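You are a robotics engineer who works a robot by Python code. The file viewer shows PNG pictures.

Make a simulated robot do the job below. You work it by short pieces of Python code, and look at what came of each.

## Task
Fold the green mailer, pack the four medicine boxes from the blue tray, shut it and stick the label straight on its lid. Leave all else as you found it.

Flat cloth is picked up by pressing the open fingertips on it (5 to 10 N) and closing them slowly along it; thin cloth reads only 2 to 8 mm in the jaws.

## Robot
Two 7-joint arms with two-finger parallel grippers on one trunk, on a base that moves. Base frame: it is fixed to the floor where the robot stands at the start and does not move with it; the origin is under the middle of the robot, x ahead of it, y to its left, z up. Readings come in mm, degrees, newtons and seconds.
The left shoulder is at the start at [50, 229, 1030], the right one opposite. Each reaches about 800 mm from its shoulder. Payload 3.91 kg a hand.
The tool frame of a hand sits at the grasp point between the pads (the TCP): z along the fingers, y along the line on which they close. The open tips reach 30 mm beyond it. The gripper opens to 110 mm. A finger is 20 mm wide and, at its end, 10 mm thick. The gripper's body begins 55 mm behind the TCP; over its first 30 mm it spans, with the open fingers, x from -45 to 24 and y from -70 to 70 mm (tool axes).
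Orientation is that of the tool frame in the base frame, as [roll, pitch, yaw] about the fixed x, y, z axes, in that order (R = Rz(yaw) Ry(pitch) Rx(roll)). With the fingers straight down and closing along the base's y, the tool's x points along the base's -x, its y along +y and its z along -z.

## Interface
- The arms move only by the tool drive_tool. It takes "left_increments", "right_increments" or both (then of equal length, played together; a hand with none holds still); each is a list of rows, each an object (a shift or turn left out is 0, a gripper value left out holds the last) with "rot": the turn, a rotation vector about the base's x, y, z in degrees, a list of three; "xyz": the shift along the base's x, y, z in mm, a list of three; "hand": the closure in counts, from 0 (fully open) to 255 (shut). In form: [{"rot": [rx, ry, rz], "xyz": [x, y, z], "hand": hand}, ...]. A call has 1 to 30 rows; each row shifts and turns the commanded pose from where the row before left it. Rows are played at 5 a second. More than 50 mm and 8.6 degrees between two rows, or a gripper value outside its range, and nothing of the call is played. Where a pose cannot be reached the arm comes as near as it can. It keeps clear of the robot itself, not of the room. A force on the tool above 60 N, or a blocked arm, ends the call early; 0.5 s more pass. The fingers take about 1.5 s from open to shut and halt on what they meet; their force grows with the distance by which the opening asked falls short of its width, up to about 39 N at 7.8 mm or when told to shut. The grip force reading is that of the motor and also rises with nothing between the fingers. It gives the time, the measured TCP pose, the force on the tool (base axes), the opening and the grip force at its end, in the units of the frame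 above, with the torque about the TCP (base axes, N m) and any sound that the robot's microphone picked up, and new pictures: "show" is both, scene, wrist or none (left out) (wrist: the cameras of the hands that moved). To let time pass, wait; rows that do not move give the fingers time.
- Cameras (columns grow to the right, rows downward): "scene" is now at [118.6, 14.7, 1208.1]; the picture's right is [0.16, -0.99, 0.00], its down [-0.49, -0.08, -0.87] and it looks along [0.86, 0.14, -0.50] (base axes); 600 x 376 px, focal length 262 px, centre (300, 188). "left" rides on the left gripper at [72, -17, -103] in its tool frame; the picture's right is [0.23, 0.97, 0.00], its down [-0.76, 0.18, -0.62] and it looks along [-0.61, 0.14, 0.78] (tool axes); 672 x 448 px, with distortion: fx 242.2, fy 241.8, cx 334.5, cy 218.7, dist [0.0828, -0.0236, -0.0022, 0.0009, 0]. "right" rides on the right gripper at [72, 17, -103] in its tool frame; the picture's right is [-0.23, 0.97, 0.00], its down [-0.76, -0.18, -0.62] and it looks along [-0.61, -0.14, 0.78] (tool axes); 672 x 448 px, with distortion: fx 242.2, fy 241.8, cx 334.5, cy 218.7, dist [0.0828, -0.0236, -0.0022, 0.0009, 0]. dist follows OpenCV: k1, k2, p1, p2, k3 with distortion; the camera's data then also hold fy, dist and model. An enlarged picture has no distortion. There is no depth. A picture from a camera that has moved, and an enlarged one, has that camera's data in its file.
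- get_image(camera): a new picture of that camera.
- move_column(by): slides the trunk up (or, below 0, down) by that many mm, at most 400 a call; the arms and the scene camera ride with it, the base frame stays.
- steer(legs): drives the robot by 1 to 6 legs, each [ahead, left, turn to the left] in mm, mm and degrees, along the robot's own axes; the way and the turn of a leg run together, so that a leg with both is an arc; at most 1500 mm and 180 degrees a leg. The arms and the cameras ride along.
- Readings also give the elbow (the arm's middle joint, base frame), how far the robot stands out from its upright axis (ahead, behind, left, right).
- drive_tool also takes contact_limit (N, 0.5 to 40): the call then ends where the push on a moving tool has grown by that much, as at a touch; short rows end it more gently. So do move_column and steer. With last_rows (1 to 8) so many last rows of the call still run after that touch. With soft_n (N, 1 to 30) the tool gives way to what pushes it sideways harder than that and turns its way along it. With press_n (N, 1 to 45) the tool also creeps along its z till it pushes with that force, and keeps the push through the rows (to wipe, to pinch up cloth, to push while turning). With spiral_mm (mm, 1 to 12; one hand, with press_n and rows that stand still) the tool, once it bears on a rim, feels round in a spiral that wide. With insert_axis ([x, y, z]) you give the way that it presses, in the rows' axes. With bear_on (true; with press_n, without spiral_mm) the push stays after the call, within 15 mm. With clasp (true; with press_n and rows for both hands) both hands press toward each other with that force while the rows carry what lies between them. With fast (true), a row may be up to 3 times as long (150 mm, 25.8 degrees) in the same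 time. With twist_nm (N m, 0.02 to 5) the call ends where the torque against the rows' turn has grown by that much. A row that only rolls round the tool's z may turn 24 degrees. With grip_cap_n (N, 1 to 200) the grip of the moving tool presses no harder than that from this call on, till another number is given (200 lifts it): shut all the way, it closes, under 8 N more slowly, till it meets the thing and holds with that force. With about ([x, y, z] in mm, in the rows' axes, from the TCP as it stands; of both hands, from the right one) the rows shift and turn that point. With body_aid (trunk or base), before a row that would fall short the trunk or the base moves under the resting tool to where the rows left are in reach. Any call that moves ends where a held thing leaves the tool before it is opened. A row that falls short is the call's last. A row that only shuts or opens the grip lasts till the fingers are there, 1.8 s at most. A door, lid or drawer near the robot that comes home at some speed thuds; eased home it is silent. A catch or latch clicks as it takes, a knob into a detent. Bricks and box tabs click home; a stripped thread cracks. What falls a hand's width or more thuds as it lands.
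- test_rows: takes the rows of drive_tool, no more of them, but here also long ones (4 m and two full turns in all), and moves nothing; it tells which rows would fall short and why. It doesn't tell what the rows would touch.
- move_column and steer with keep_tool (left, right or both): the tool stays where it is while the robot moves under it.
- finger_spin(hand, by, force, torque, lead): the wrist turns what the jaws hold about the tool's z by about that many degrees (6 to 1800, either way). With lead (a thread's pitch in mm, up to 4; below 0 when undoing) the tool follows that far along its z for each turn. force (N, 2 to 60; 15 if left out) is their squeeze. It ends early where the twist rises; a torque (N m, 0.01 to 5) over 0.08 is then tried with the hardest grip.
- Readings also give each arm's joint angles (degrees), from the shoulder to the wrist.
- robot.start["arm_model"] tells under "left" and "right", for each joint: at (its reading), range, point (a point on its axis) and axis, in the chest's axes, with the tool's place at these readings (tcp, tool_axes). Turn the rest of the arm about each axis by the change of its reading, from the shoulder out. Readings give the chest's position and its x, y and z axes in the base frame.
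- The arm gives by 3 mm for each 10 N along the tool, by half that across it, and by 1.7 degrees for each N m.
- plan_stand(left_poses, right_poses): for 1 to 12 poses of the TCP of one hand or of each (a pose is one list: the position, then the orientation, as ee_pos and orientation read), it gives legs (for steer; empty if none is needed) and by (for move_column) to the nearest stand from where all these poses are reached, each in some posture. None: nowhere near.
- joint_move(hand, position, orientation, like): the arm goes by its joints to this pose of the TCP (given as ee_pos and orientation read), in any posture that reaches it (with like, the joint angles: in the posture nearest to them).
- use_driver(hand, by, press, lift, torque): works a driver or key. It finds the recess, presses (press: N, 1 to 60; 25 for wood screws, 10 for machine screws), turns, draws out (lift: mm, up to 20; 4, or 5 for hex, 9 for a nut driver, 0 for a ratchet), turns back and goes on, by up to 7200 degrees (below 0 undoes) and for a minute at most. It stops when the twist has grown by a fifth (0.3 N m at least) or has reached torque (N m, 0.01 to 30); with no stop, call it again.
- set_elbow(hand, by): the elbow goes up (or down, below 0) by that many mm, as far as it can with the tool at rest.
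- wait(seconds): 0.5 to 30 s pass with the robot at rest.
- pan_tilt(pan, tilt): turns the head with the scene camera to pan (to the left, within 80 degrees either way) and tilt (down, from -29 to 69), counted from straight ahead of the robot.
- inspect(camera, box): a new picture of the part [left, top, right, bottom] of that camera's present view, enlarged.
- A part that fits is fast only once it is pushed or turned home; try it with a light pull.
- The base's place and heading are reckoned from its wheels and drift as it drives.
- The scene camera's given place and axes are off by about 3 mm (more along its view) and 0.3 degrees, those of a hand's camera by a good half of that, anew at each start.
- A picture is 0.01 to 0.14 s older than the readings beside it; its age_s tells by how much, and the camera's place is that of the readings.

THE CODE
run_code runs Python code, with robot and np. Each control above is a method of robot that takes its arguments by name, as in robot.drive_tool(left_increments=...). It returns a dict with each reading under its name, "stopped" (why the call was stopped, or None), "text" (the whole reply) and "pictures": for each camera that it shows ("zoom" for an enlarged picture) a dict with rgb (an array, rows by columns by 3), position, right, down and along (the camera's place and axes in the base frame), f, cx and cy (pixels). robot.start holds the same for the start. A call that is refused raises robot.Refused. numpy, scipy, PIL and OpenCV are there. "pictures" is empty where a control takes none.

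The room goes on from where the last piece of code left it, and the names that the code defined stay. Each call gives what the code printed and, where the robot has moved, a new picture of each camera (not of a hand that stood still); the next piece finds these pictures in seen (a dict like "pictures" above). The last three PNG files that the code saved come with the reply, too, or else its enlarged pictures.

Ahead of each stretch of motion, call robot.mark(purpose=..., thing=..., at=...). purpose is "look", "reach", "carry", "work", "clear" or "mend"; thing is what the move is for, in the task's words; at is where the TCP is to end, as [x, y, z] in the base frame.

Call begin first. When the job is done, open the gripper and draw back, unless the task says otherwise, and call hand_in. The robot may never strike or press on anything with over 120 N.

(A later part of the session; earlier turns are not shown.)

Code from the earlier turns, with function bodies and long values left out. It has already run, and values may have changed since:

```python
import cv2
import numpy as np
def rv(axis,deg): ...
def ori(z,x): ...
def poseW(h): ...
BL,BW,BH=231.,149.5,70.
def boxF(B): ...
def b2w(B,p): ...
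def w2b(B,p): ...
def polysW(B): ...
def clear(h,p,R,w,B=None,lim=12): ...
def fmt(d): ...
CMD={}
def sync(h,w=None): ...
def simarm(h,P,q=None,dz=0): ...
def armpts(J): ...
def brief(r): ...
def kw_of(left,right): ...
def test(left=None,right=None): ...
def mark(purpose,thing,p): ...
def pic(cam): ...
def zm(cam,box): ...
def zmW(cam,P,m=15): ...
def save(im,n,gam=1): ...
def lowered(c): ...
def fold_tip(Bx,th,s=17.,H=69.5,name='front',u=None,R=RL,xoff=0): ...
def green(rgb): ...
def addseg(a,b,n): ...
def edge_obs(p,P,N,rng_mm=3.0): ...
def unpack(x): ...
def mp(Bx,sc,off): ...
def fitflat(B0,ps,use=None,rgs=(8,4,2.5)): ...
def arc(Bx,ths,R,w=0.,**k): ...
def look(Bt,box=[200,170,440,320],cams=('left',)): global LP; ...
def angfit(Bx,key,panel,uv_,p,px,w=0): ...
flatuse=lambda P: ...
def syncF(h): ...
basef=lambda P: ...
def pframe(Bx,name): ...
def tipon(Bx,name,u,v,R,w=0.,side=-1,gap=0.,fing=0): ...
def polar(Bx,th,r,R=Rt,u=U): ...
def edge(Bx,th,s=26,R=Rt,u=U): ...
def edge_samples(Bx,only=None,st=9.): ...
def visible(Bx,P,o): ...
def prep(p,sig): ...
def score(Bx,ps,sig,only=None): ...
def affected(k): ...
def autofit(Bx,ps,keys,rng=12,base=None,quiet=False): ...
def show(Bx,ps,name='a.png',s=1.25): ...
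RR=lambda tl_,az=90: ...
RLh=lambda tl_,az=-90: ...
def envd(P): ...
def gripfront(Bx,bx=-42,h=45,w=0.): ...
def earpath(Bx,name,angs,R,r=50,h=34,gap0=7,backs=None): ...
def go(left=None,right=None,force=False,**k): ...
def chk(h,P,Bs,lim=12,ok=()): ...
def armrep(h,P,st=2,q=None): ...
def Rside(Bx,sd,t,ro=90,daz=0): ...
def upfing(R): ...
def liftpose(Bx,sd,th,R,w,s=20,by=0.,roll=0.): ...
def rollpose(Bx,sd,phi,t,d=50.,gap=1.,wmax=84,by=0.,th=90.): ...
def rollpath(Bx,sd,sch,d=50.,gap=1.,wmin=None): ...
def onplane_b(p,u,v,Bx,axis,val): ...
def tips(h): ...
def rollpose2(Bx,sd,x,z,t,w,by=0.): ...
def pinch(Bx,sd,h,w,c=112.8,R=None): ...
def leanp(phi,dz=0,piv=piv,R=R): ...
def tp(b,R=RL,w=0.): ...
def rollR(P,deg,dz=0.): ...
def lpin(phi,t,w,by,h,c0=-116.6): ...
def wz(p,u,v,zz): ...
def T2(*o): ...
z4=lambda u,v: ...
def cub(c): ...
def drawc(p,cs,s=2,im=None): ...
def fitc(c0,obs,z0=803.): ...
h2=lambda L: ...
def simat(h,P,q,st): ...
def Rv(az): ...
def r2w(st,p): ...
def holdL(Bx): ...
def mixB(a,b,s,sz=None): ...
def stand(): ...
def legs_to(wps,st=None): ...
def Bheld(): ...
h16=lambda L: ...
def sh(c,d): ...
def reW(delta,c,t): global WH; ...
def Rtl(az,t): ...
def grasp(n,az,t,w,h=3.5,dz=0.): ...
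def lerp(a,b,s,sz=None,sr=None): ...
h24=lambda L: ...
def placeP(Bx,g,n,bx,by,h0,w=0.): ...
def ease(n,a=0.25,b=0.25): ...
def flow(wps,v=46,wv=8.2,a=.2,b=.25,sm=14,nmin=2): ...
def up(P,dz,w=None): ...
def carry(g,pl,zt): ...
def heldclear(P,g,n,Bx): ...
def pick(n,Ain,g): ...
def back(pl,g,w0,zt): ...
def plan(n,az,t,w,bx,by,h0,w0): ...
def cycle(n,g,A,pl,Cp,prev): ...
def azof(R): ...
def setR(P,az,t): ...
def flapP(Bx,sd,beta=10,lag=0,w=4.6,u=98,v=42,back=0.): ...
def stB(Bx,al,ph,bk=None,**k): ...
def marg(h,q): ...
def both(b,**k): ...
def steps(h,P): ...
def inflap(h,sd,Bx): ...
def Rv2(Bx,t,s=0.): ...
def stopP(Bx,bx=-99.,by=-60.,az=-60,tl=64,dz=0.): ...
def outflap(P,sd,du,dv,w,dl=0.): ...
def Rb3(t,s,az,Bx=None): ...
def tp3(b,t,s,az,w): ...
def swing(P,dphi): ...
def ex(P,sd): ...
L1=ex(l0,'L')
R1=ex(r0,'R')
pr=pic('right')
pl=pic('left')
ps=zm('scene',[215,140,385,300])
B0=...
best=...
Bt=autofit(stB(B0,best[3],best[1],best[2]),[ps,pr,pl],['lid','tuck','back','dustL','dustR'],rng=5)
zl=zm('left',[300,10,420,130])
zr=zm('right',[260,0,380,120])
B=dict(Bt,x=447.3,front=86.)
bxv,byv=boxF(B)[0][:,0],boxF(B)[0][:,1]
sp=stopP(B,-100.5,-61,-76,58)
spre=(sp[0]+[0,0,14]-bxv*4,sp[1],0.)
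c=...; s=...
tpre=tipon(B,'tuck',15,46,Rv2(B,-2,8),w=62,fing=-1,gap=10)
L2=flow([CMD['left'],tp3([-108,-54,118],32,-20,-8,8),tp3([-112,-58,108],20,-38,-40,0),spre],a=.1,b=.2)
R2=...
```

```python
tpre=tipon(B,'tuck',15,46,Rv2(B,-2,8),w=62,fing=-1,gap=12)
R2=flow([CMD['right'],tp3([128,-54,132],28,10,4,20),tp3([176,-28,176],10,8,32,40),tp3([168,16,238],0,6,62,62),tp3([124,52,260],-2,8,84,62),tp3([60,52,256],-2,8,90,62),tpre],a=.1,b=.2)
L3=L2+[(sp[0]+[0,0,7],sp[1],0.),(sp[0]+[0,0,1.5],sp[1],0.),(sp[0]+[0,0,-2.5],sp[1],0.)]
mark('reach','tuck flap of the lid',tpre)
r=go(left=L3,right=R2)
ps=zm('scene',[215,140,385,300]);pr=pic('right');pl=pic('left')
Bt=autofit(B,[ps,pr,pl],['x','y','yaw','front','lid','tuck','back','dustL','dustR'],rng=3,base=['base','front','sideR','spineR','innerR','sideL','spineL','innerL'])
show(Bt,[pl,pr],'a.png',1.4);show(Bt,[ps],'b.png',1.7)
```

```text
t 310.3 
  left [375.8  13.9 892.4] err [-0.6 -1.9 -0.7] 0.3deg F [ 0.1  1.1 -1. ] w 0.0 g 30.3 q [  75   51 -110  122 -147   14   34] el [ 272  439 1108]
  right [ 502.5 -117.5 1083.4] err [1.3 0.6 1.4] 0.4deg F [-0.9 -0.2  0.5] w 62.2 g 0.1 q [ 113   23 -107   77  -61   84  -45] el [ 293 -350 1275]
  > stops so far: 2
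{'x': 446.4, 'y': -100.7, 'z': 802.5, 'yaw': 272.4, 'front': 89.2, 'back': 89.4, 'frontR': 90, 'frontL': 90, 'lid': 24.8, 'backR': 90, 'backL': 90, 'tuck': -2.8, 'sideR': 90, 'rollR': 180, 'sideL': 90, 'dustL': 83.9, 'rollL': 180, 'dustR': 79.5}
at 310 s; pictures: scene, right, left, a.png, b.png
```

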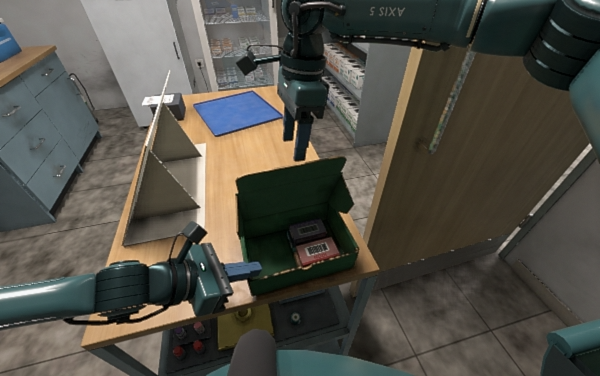

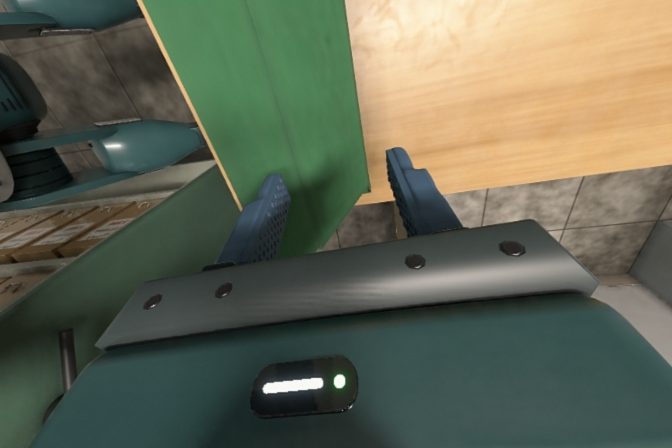

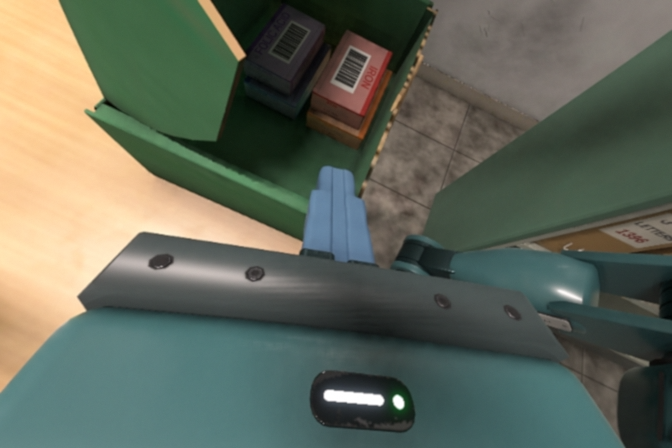

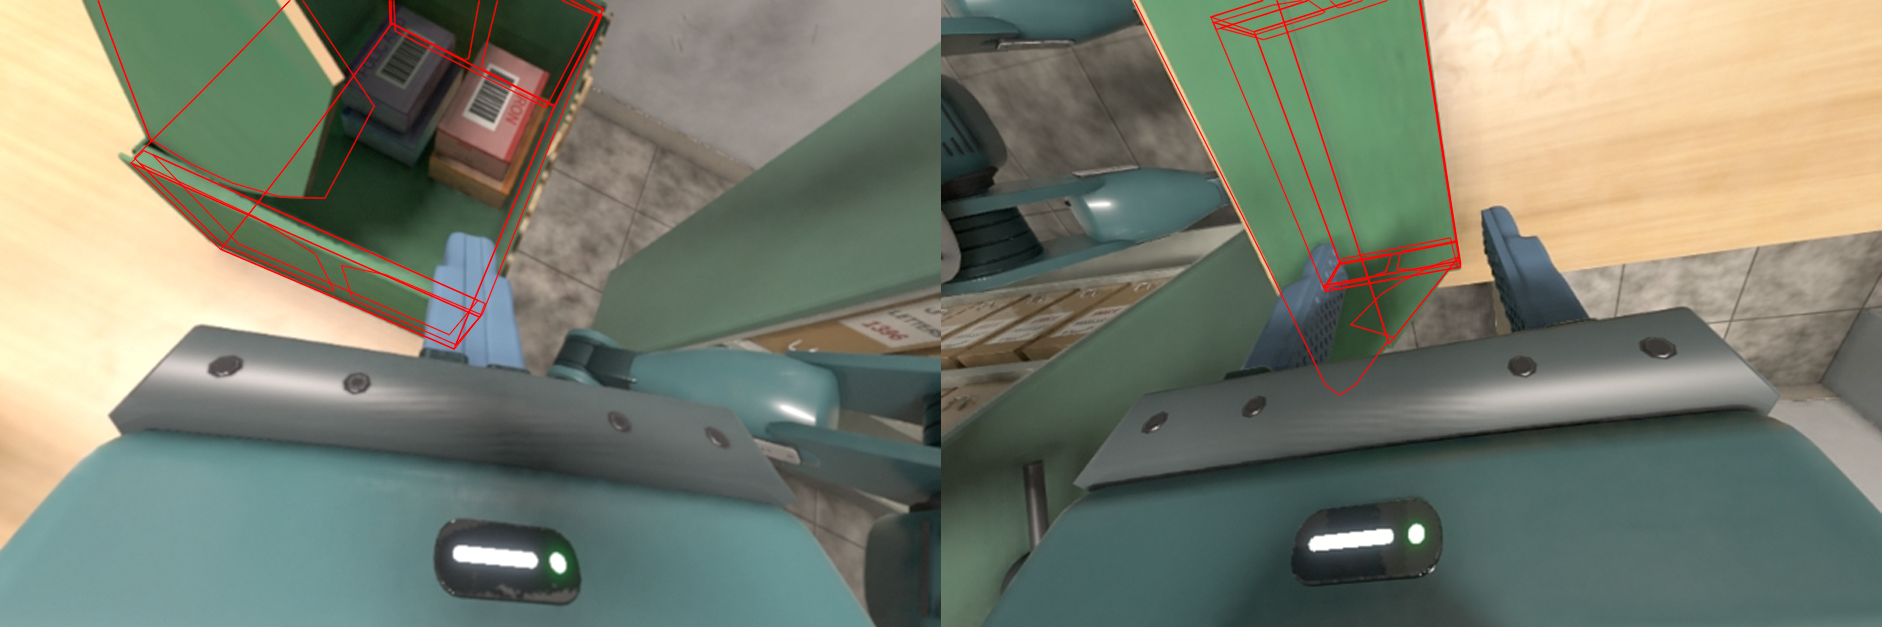

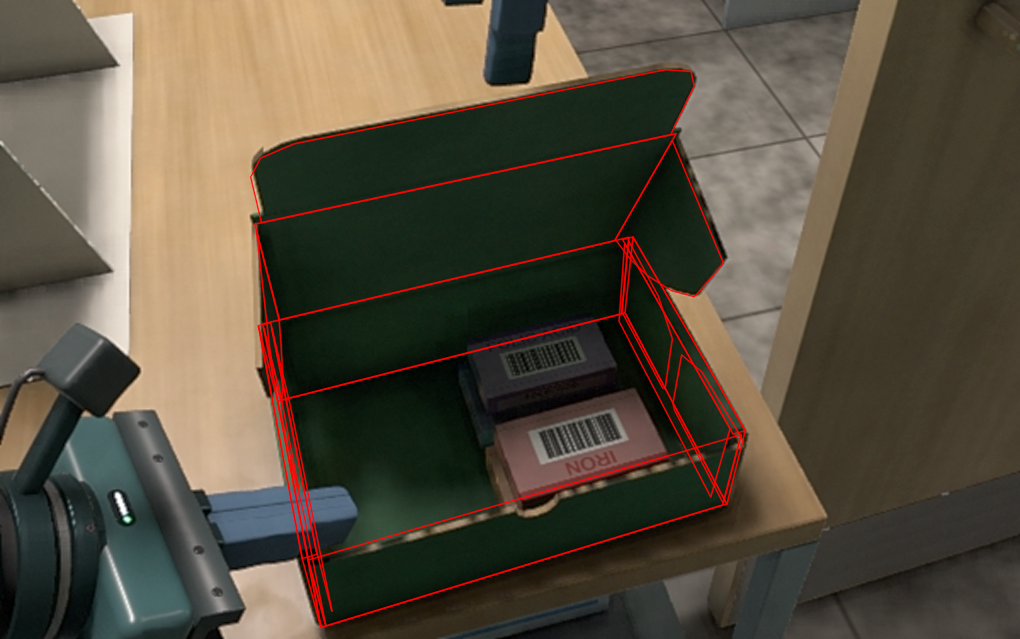

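```python
Bt=dict(Bt,front=85.)
for k in ('dustL','dustR'):
    sc=[(score(dict(Bt,**{k:a}),[ps,pl,pr],1.5,[k]),a) for a in np.arange(66,90,1.5)];Bt[k]=max(sc)[1]
print(Bt['dustL'],Bt['dustR'])
zl=zm('left',[70,70,250,190]);save(cv2.resize(zl['rgb'],None,fx=2,fy=2,interpolation=cv2.INTER_CUBIC),'a.png',0.6)
zs_=zmW('scene',b2w(B,[[105,75,70],[120,10,110],[100,20,60]]),m=5);save(cv2.resize(zs_['rgb'],None,fx=1.6,fy=1.6,interpolation=cv2.INTER_CUBIC),'b.png',0.45)
```

```text
84.0 79.5
at 310 s; pictures: a.png, b.png
```

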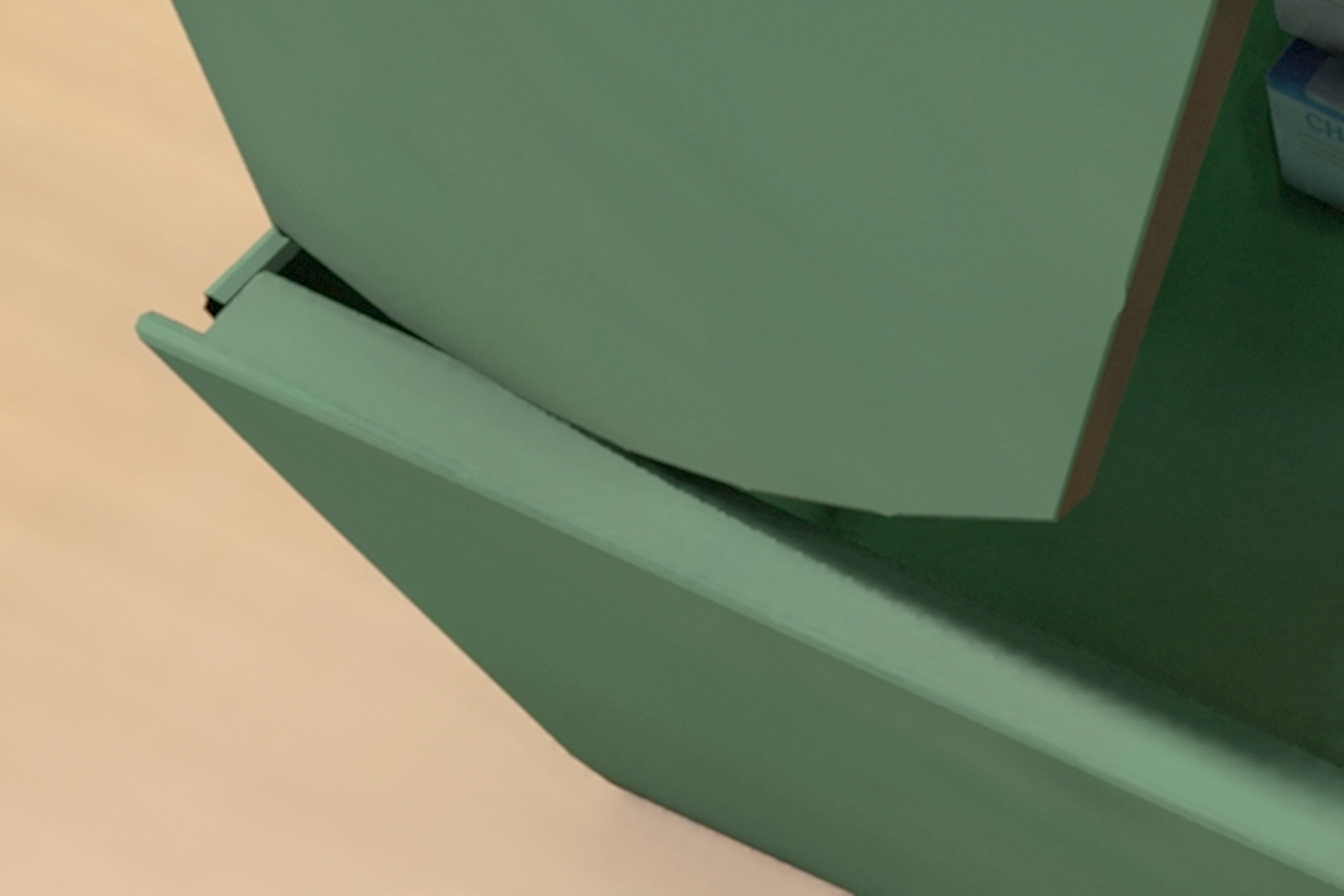

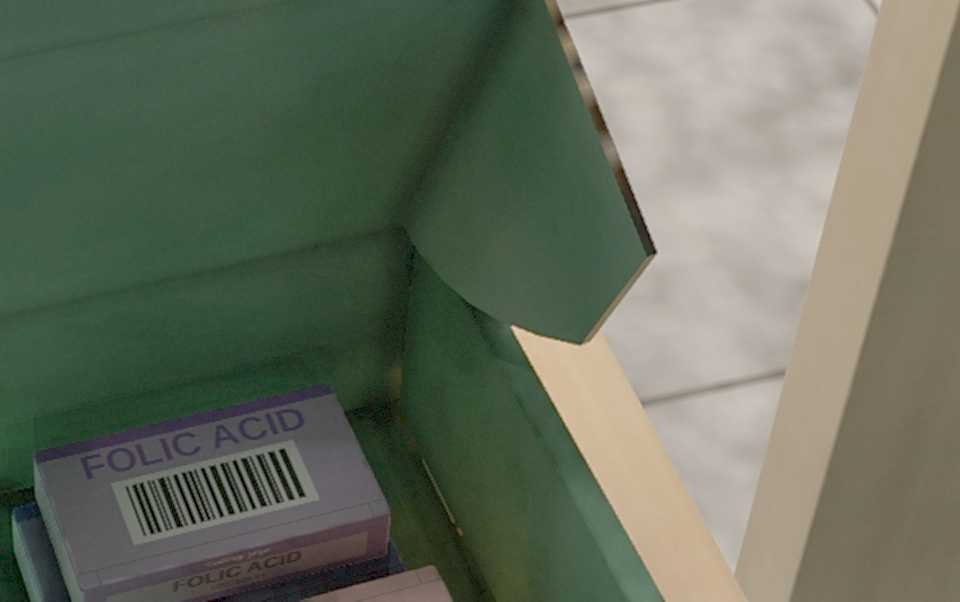

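```python
B=dict(Bt,dustL=79,dustR=79);bxv,byv=boxF(B)[0][:,0],boxF(B)[0][:,1]
a=CMD['left'];ls=(a[0]+[0,0,-6.]-bxv*1.5,a[1],0.)
sched=[(24.5,-2,-2,3),(26,2,-1,0),(29.5,4,0,0),(33.5,5,1,0),(37.5,6,2,0),(41,6,3,0)]
Bs=[stB(B,85,ph,89.5,tuck=tk) for ph,tk,t,g_ in sched]
Rp=[tipon(b,'tuck',15,48,Rv2(B,t,8),w=62,fing=-1,gap=g_) for b,(ph,tk,t,g_) in zip(Bs,sched)]
chk('right',Rp,Bs,lim=10,ok=('tuck',))
mark('work','lid of the mailer',Rp[-1])
r=go(left=[lerp(a,ls,.6),ls],right=Rp)
ps=zm('scene',[215,140,385,300]);pr=pic('right');pl=pic('left')
Bt=autofit(Bs[-1],[ps,pr,pl],['x','y','yaw','lid','tuck','back'],rng=4,base=['base','sideR','spineR','innerR','sideL','spineL','innerL'])
show(Bt,[pl,pr],'a.png',1.4);show(Bt,[ps],'b.png',1.7)
```

```text
t 311.9 
  left [373.6  13.4 890.4] err [-2.6 -3.9  3.3] 0.3deg F [-2.4 -2.1  7.2] w 0.0 g 30.9 q [  71   51 -106  122 -144   14   29] el [ 266  442 1098]
  right [ 434.4 -119.4 1055.8] err [2.6 1.1 4.9] 0.5deg F [ 2.4 -0.3  5. ] w 61.9 g 0.0 q [ 115   33 -108  102  -69   73  -31] el [ 265 -393 1278]
  > stops so far: 2
{'x': 442.8, 'y': -102.7, 'z': 802.5, 'yaw': 270.9, 'front': 85.0, 'back': 92.2, 'frontR': 90, 'frontL': 90, 'lid': 39.6, 'backR': 90, 'backL': 90, 'tuck': 10.3, 'sideR': 90, 'rollR': 180, 'sideL': 90, 'dustL': 85, 'rollL': 180, 'dustR': 85}
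at 312 s; pictures: scene, right, a.png, b.png
```

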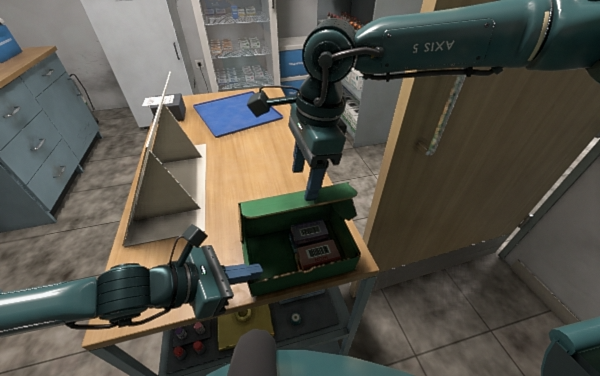

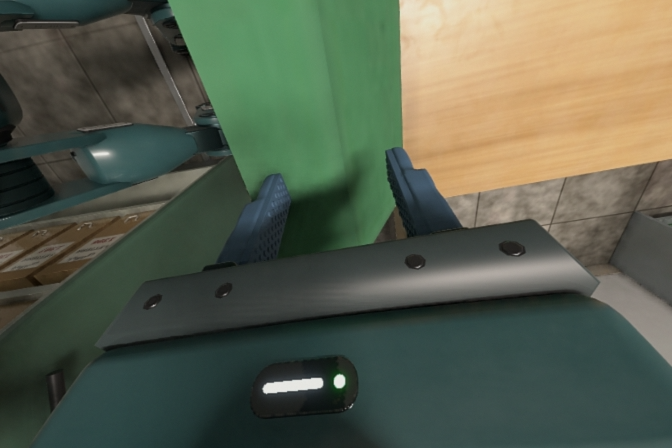

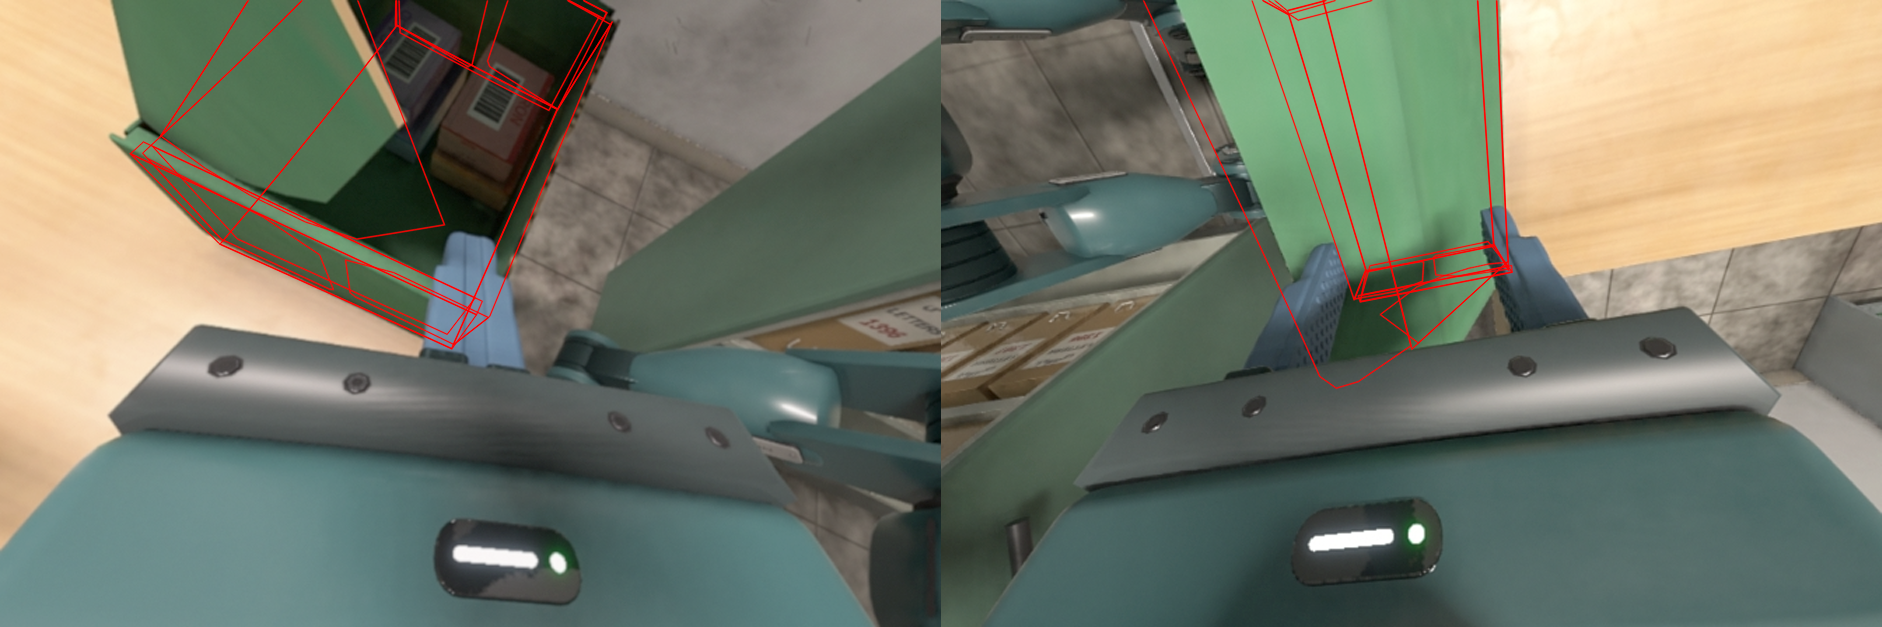

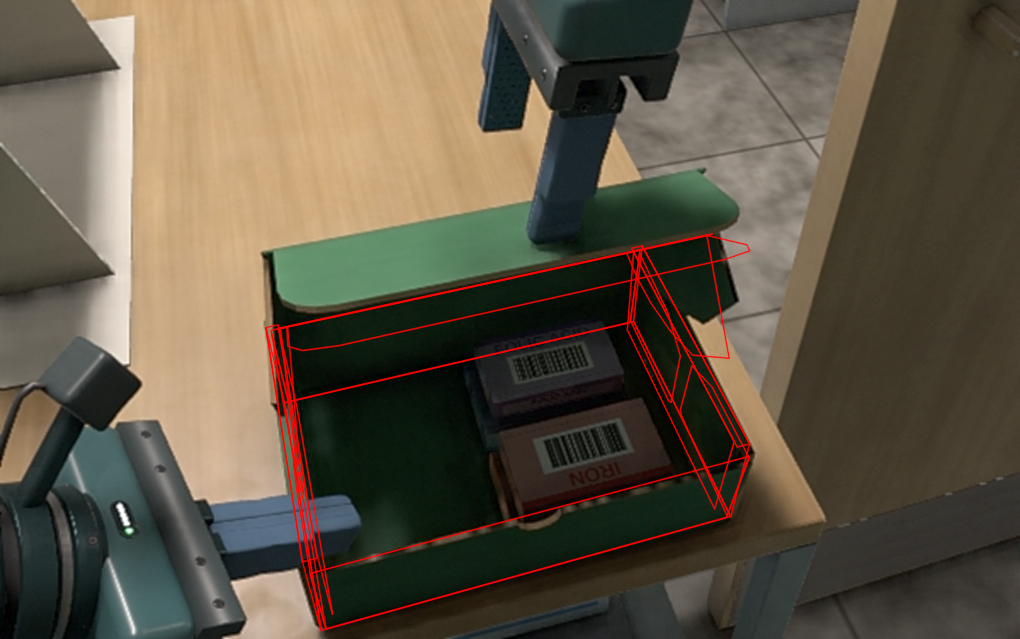

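```python
_boxF0=boxF
def boxF(B):
    R=rv([0,0,1],B['yaw']);t=np.array([B['x'],B['y'],B['z']],float)
    if B.get('tip',0):
        Q=rv([1,0,0],B['tip']);e=np.array([0,-BW/2,-2.5]);t=t+R@(e-Q@e);R=R@Q
    return R,t
_aff=affected
def affected(k): return None if k=='tip' else _aff(k)
B0=dict(Bt,back=90.,dustL=78,dustR=78)
bb=['base','sideR','spineR','innerR','sideL','spineL','innerL']
best=max((score(dict(B0,tip=tp_,x=x),[ps,pl,pr],2.0,bb),tp_,x) for tp_ in np.arange(0,7,1.) for x in (441,443,445,447));print(best)
B0=autofit(dict(B0,tip=best[1],x=best[2]),[ps,pr,pl],['x','y','yaw','tip'],rng=2,base=bb)
best=max((score(dict(B0,lid=ph,tuck=tk),[ps,pl,pr],2.0,['lid','tuck','dustL','dustR']),ph,tk) for ph in np.arange(22,38,1.5) for tk in np.arange(20,60,4));print(best)
Bt=autofit(dict(B0,lid=best[1],tuck=best[2]),[ps,pr,pl],['lid','tuck','dustL','dustR'],rng=5)
show(Bt,[pl,pr],'a.png',1.4);show(Bt,[ps],'b.png',1.7)
zl=zm('left',[70,70,250,190]);save(cv2.resize(zl['rgb'],None,fx=2,fy=2,interpolation=cv2.INTER_CUBIC),'c.png',0.6)
```

```text
(np.float64(71.4766552054513), np.float64(3.0), 443)
{'x': 443.3, 'y': -102.2, 'z': 802.5, 'yaw': 271.1, 'front': 85.0, 'back': 90.0, 'frontR': 90, 'frontL': 90, 'lid': 39.6, 'backR': 90, 'backL': 90, 'tuck': 10.3, 'sideR': 90, 'rollR': 180, 'sideL': 90, 'dustL': 78, 'rollL': 180, 'dustR': 78, 'tip': 3.0}
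(np.float64(57.304818023862474), np.float64(28.0), np.int64(40))
{'x': 443.3, 'y': -102.2, 'z': 802.5, 'yaw': 271.1, 'front': 85.0, 'back': 90.0, 'frontR': 90, 'frontL': 90, 'lid': 27.5, 'backR': 90, 'backL': 90, 'tuck': 41.8, 'sideR': 90, 'rollR': 180, 'sideL': 90, 'dustL': 79.8, 'rollL': 180, 'dustR': 82.5, 'tip': 3.0}
at 312 s; pictures: a.png, b.png, c.png
```

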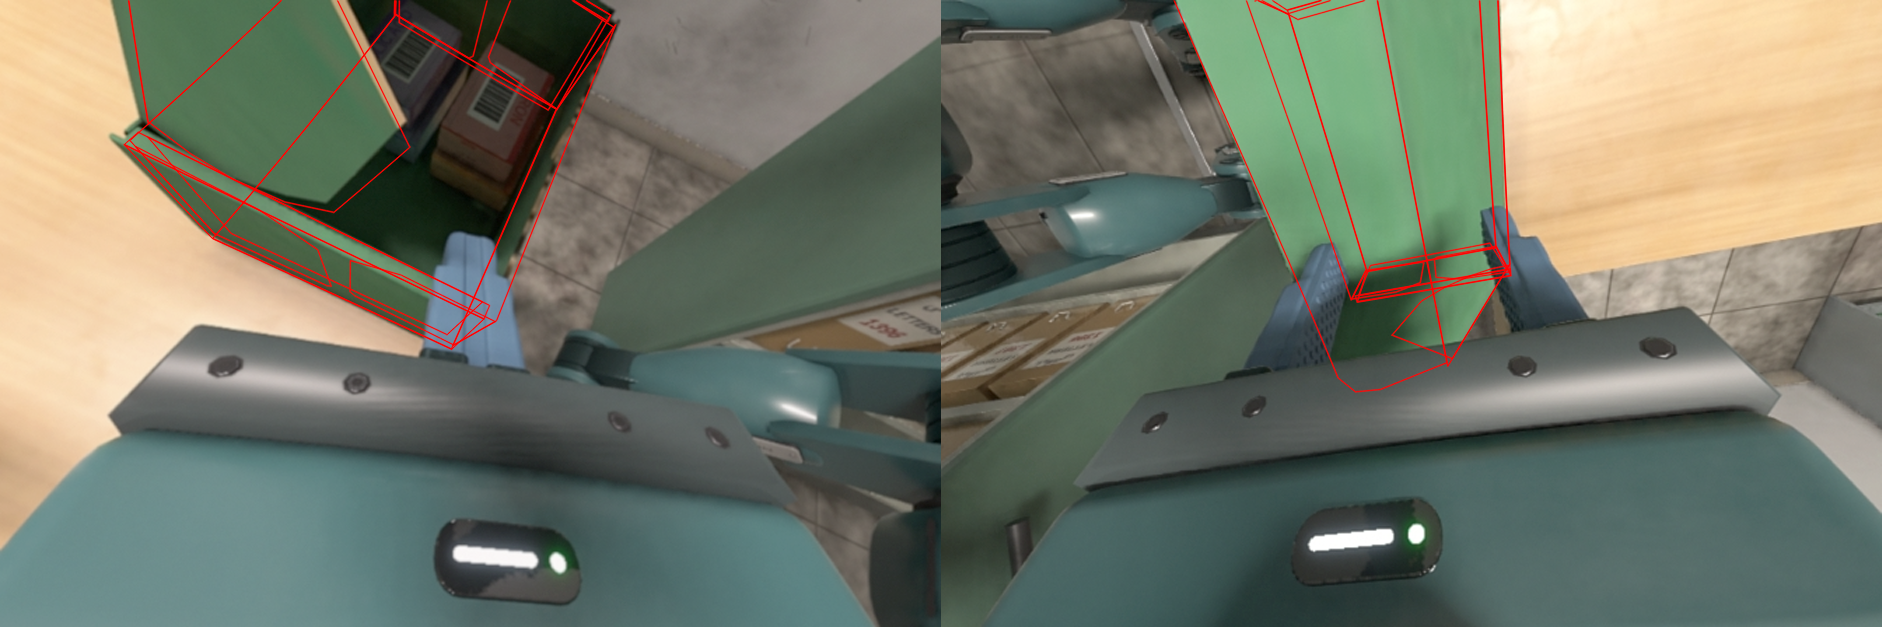

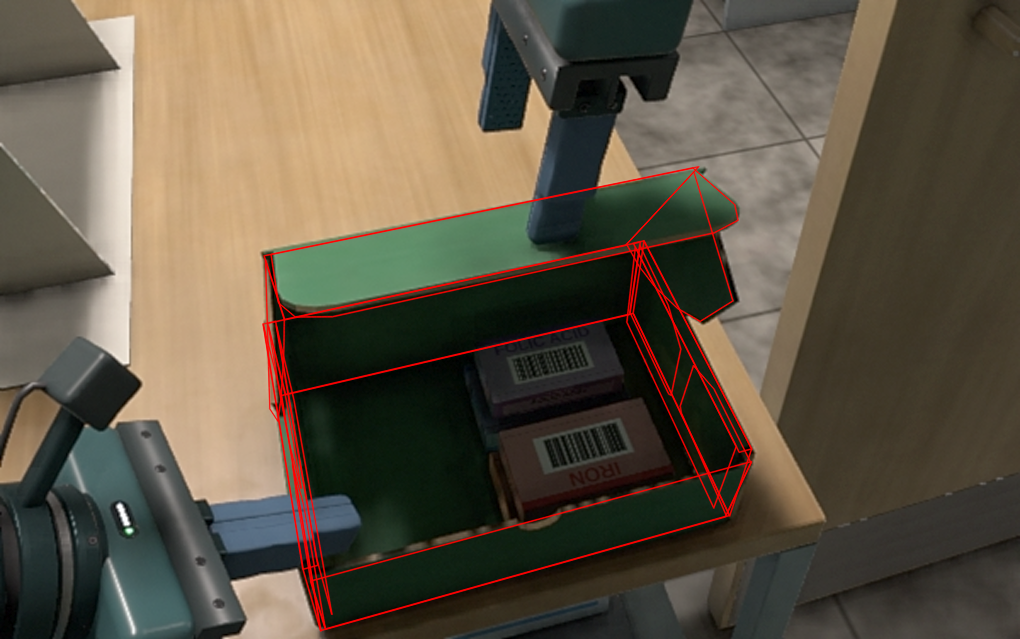

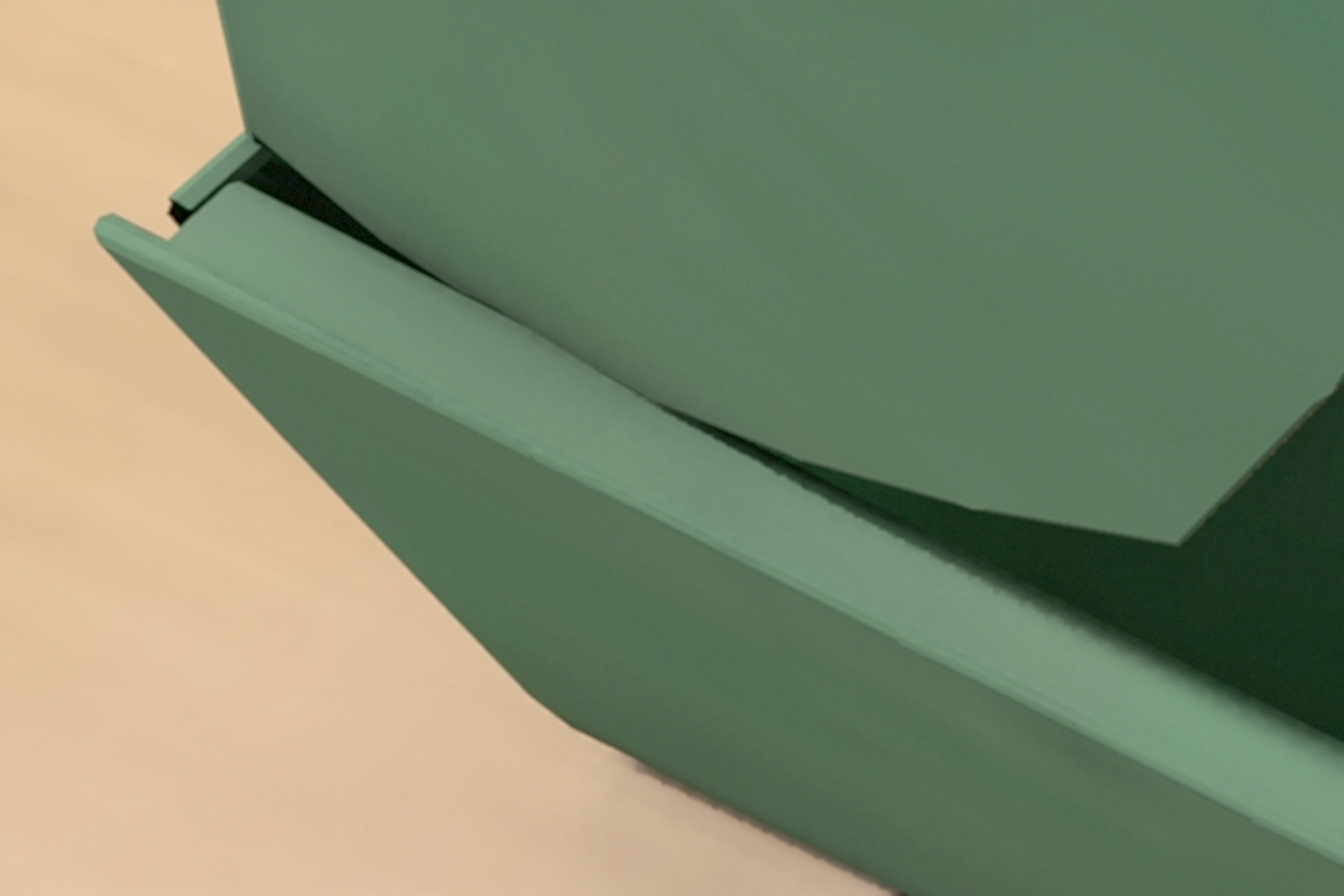

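```python
B=dict(Bt,x=444.)
p_,R_=poseW('right');Rp_,t_=pframe(B,'tuck');print('tip in tuck frame',((p_+R_@[0,-36,30]-t_)@Rp_).round(1))
sched=[(2.2,27.3,52,4),(1.2,27,63,5),(0.3,26.6,74,7),(0,26.2,85,9),(0,26,94,11),(0,25.8,100,12),(0,25.8,103,12)]
Bs=[dict(B,tip=tp_,lid=ph+0.5,back=89.5,tuck=tk) for tp_,ph,tk,t in sched]
B00=dict(B,tip=0)
Rp=[tipon(b,'tuck',15,47,Rv2(B00,t,8),w=62,fing=-1) for b,(tp_,ph,tk,t) in zip(Bs,sched)]
print(CMD['right'][0],[p[0].round() for p in Rp])
chk('right',Rp,Bs,lim=10,ok=('tuck',))
mark('work','tuck flap of the lid',Rp[-1])
r=go(right=Rp)
ps=zm('scene',[215,140,385,300]);pr=pic('right');pl=pic('left')
Bt=autofit(Bs[-1],[ps,pr,pl],['x','y','yaw','lid','tuck','dustL','dustR'],rng=5,base=bb)
show(Bt,[pl,pr],'a.png',1.4);show(Bt,[ps],'b.png',1.7)
```

```text
tip in tuck frame [13.6 45.9 -5.5]
[ 431.8 -120.5 1050.9] [array([ 434., -122., 1048.]), array([ 436., -122., 1039.]), array([ 439., -121., 1031.]), array([ 441., -121., 1025.]), array([ 443., -121., 1019.]), array([ 444., -121., 1016.]), array([ 446., -121., 1014.])]
t 313.7 
  left [376.8  13.8 889.1] err [ 0.6 -3.5  2. ] 0.2deg F [ 3.  -4.2  5.8] w 0.0 g 29.9 q [  71   51 -106  122 -144   14   29] el [ 272  446 1099]
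  right [ 444.7 -119.7 1018.3] err [-0.9  1.6  4.2] 0.3deg F [-3.   0.3  3.1] w 62.5 g 1.0 q [ 114   34 -114  108  -81   63  -24] el [ 263 -400 1272]
  > stops so far: 2
{'x': 441.8, 'y': -101.3, 'z': 802.5, 'yaw': 271.4, 'front': 85.0, 'back': 89.5, 'frontR': 90, 'frontL': 90, 'lid': 27.3, 'backR': 90, 'backL': 90, 'tuck': 100.0, 'sideR': 90, 'rollR': 180, 'sideL': 90, 'dustL': 87.5, 'rollL': 180, 'dustR': 79.7, 'tip': 0}
at 314 s; pictures: scene, right, a.png, b.png
```

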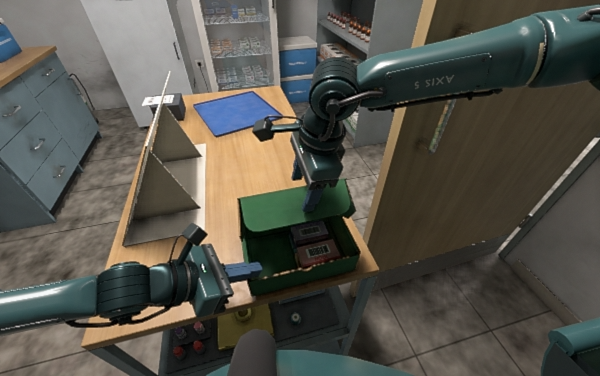

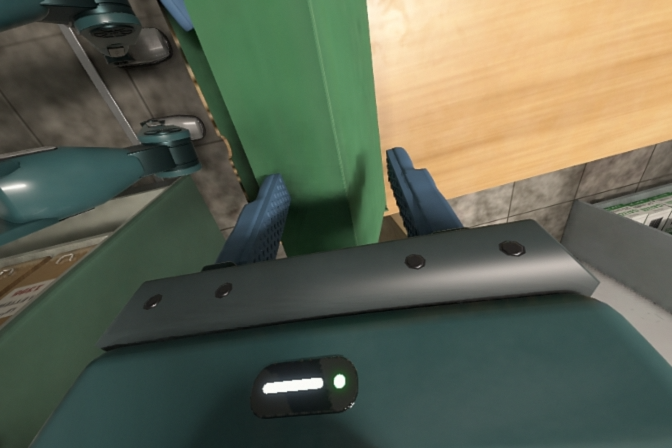

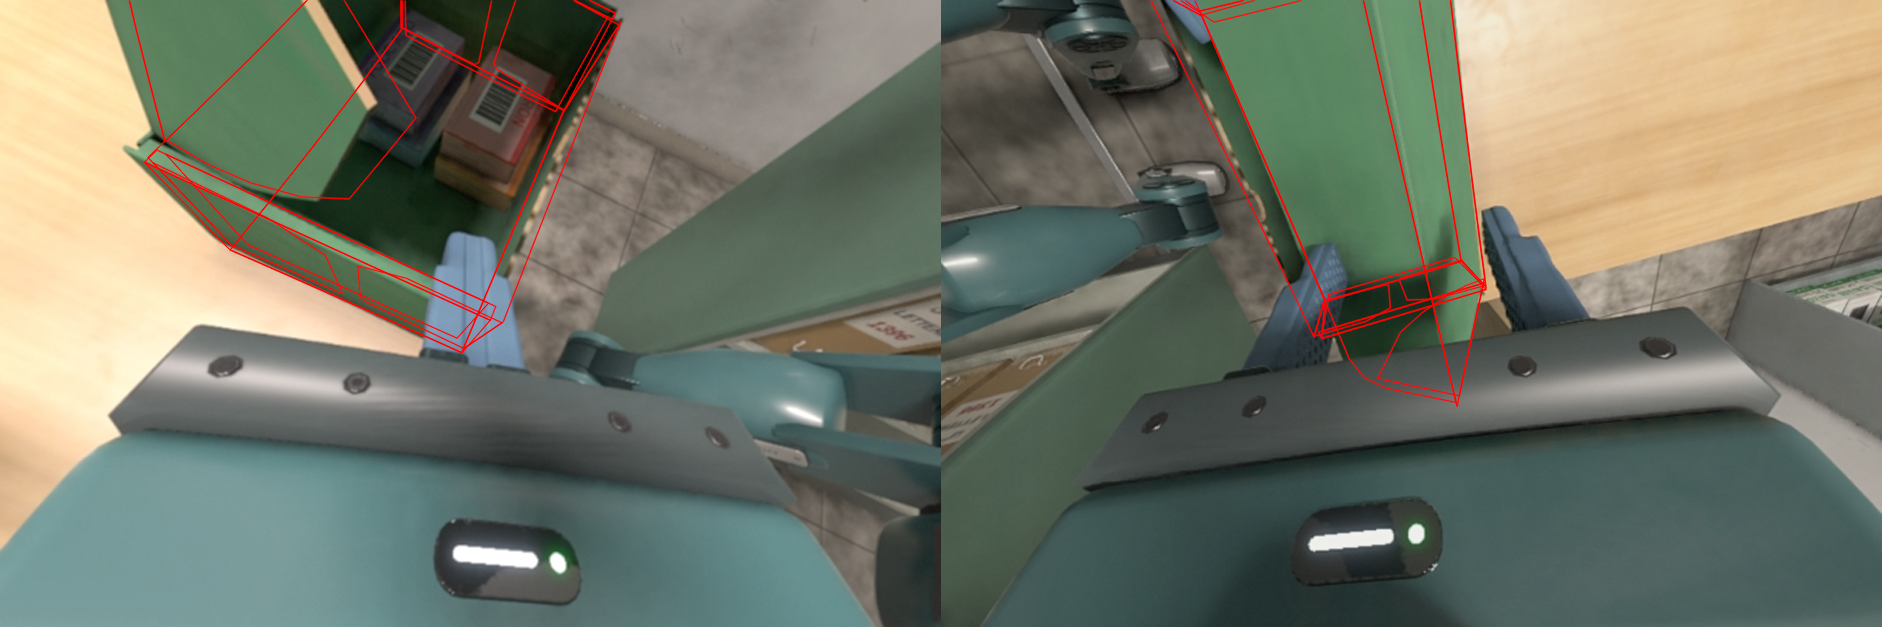

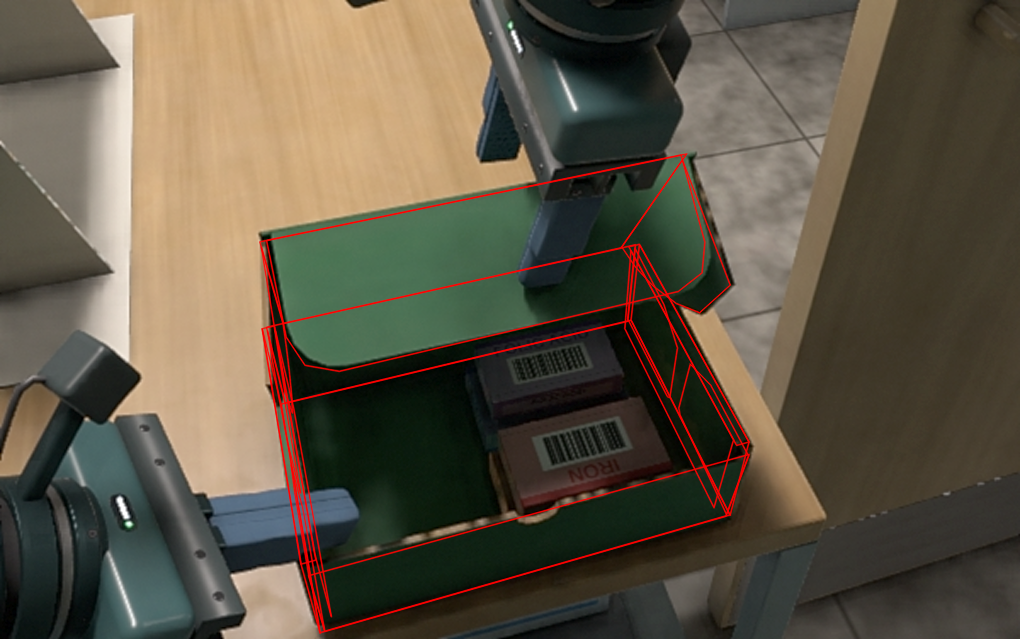

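```python
B=dict(Bt,x=443.5,dustL=79,dustR=79);bxv,byv=boxF(B)[0][:,0],boxF(B)[0][:,1]
def corner(Bx,R,w,nameA,nameB,fA,third,gA=0.,gB=0.):
    """finger fA touches the outer face of panel A, the other finger that of panel B; third=(unit vector, value) fixes the tip centre"""
    M=[];b=[]
    for nm,f,g_ in ((nameA,fA,gA),(nameB,-fA,gB)):
        Rp,t=pframe(Bx,nm);n=-Rp[:,2]
        C=np.array([[x,f*y,29.3] for x in (-8.5,8.5) for y in (w/2+0.5,w/2+8.5)])@R.T
        M.append(n);b.append(n@t+2.5+g_-(C@n).min())
    M.append(third[0]);b.append(third[1]-third[0]@(R@[0,0,30]))
    return (np.linalg.solve(np.array(M),np.array(b)),R,w)
def sideV(Bx,sd,u=100,w=42,ka=35,ga=45,gF=0.,gL=0.):
    q=1 if sd=='R' else -1;Rp,t=pframe(Bx,'lid');s=q*Rp[:,0];uh=Rp[:,1];n=-Rp[:,2];k,g_=np.radians([ka,ga]);b=np.cos(k)*s+np.sin(k)*n
    R=ori(-(np.cos(g_)*b+np.sin(g_)*uh),np.cos(g_)*uh-np.sin(g_)*b);fl=1 if R[:,1]@n>0 else -1
    return corner(Bx,R,w,'dust'+sd,'lid',-fl,(uh,uh@t+u),gF,gL)
for ph,ga in ((25,48),(40,40),(58,30)):
    b=stB(B,96,ph,89.5,tuck=50)
    for h,sd in (('left','L'),('right','R')):
        P=sideV(b,sd,u=102,ga=ga);print(ph,h,w2b(B,P[0]).round(),P[1][:,2].round(2),fmt(clear(h,*P,b,22)));armrep(h,[P])
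```

```text
25 left [-111.   23.  184.] [-0.  -0.6 -0.8] f+:dustL=-1 f-:lid=-1 f-:tuck=16 f-:dustL=16
0 [ 130   11 -147  100 -164  -30   50] [ 302.  260. 1356.]  ERR
25 right [111.  23. 184.] [-0.1  0.6 -0.8] f-:dustR=-1 f+:lid=-1 f+:tuck=16 f+:dustR=16
0 [  96   51 -102   90  -55   67 -108] [ 223. -470. 1186.]  
40 left [-113.   -2.  164.] [ 0.1 -0.6 -0.8] f+:dustL=-1 f-:lid=-1 f-:dustL=16 f-:tuck=19
0 [ 127   19 -147  110 -164  -13   33] [ 308.  301. 1335.]  ERR
40 right [113.  -2. 164.] [ 0.1  0.6 -0.8] f-:dustR=-1 f+:lid=-1 f+:dustR=16 f+:tuck=19
0 [  93   59 -104  100  -56   55 -118] [ 186. -496. 1173.] chandle=29 
58 left [-115.  -23.  135.] [ 0.2 -0.7 -0.7] f+:dustL=-1 f-:lid=-1 f-:dustL=16 f+:spineL=17 f+:sideL=18 f+:innerL=20
0 [ 115   31 -141  117 -148    2   -9] [ 319.  360. 1269.]  
58 right [115. -23. 135.] [ 0.1  0.7 -0.7] f-:dustR=-1 f+:lid=-1 f+:dustR=16 f-:spineR=17 f-:sideR=18 f-:innerR=20
0 [  86   65 -104  105  -53   44 -138] [ 157. -511. 1155.] chandle=20
at 314 s; pictures: none, as the robot has not moved
```

```python
Bq=stB(B,79,25,89.,tuck=50)
def gam(ph,fw=0.03):
    best=min((abs(np.cos(np.radians(g_))*np.sin(np.radians(35))*np.cos(np.radians(ph))-np.sin(np.radians(g_))*np.sin(np.radians(ph))+fw),g_) for g_ in np.arange(5,70,0.5));return best[1]
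print([gam(p) for p in (25,40,58)])
preL=sideV(Bq,'L',u=102,ga=48,gF=7,gL=7);preR=sideV(Bq,'R',u=102,ga=48,gF=7,gL=7)
l0=sync('left',0.);r0=CMD['right']
la=(l0[0]+[0,0,14]-bxv*8,l0[1],6.);lb=lerp(la,preL,0.55,sr=0.7);lb=(lb[0]-bxv*34,lb[1],36.);lc=(preL[0]-preL[1][:,2]*16-bxv*6,preL[1],42.)
L2=[l0]*2+flow([l0,la,lb,lc,preL],a=.1,b=.2)
ra=(r0[0]+[0,0,34]-byv*6,r0[1],62.);rb=(r0[0]+[0,0,62]+bxv*26,lerp(r0,preR,0.1)[1],58.);rc=(preR[0]-preR[1][:,2]*52+[0,0,8],lerp(r0,preR,0.85)[1],44.)
R2=flow([r0,ra,rb,rc,preR],a=.1,b=.2)
print(len(L2),len(R2));chk('left',L2[3:],Bq,lim=10);print();chk('right',R2,[dict(Bq,tuck=t) for t in (92,75,55,50)],lim=10)
q1=armrep('left',L2,2);q2=armrep('right',R2,3)
sch=[(25,86,48),(25.5,94,47),(28,96,45),(33,96,42),(39,96,37),(45,96,33),(51,96,29),(55.5,96,26),(58,96,25)]
Bs=[stB(B,al,ph,89.5,tuck=50) for ph,al,ga in sch]
L3=[sideV(b,'L',u=102,ga=s[2]) for b,s in zip(Bs,sch)];R3=[sideV(b,'R',u=102,ga=s[2]) for b,s in zip(Bs,sch)]
armrep('left',L3,3,q1);armrep('right',R3,3,q2);print(fmt(clear('left',*L3[-1],Bs[-1],20)))
test(left=L2+[L2[-1]]*max(0,len(R2)-len(L2))+L3,right=R2+[R2[-1]]*max(0,len(L2)-len(R2))+R3)
```

```text
[np.float64(53.5), np.float64(36.5), np.float64(21.5)]
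11 8
1 [400.  39. 925.] f-:dustL=3
2 [410.  46. 934.] f-:dustL=-0
3 [420.  53. 943.] f-:dustL=7
5 [450.  49. 978.] f-:dustL=6 f-:lid=9
6 [466.  40. 995.] f-:lid=7 f-:dustL=7
7 [470.  26. 989.] f+:dustL=6 f-:lid=6 hands=17

3 [ 463. -202. 1058.] f-:tuck=8
7 [ 476. -228.  989.] f-:dustR=6 f+:lid=6
0 [  71   51 -107  121 -143   14   29] [ 268.  442. 1097.]  
2 [  84   51 -117  122 -137   10   25] [ 277.  443. 1138.]  
4 [ 113   37 -145  118 -130   -6   23] [ 307.  390. 1253.]  
6 [ 122   31 -147  113 -164  -15   51] [ 305.  363. 1298.]  ERR
7 [ 126   26 -147  111 -164  -21   50] [ 301.  341. 1323.]  ERR
8 [ 130   21 -147  106 -164  -27   50] [ 296.  312. 1348.]  ERR
9 [ 133   16 -147  101 -164  -33   49] [ 293.  285. 1362.]  ERR
10 [ 131   13 -147   99 -164  -32   49] [ 300.  270. 1357.]  ERR
0 [ 117   35 -112  109  -78   66  -27] [ 254. -408. 1282.]  
3 [ 111   50 -106  101  -66   68  -69] [ 212. -468. 1240.]  
6 [  98   52 -102   87  -55   71 -108] [ 216. -474. 1194.]  
7 [  96   51 -102   87  -54   69 -110] [ 221. -471. 1186.]  
0 [ 131   12 -147  100 -164  -30   49] [ 301.  264. 1357.]  ERR
1 [ 130   12 -147  100 -164  -30   49] [ 304.  264. 1354.]  ERR
2 [ 129   13 -147  101 -164  -28   46] [ 305.  272. 1350.]  ERR
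3 [ 128   16 -147  105 -164  -22   40] [ 307.  286. 1343.]  ERR
4 [ 125   20 -147  107 -164  -18   32] [ 312.  307. 1327.]  ERR
5 [ 122   24 -147  110 -164  -14   24] [ 315.  325. 1310.]  ERR
6 [ 119   27 -146  112 -160  -10   12] [ 318.  340. 1292.]  
8 [ 115   30 -144  113 -151   -7   -5] [ 321.  355. 1271.]  
0 [  96   51 -103   90  -55   67 -109] [ 220. -472. 1186.]  
3 [  93   55 -101   94  -55   62 -114] [ 204. -484. 1175.]  
6 [  84   62  -98   99  -51   54 -134] [ 173. -503. 1149.] chandle=25 
8 [  80   63  -97  100  -50   51 -142] [ 164. -507. 1141.] chandle=22 
f+:dustL=-1 f-:lid=-1 f-:dustL=16 f+:spineL=16 f+:sideL=18 f+:innerL=18
left hand would fall short: row 7, 8, 9, 10 (row 7: joint 3, 5 at its end (1 is at the shoulder); short by 16.0 mm and 8.0 degrees; another posture of the arm reaches the last pose; with body_aid the robot looks for a place from which the rows are in reach)
at 314 s; pictures: scene
```

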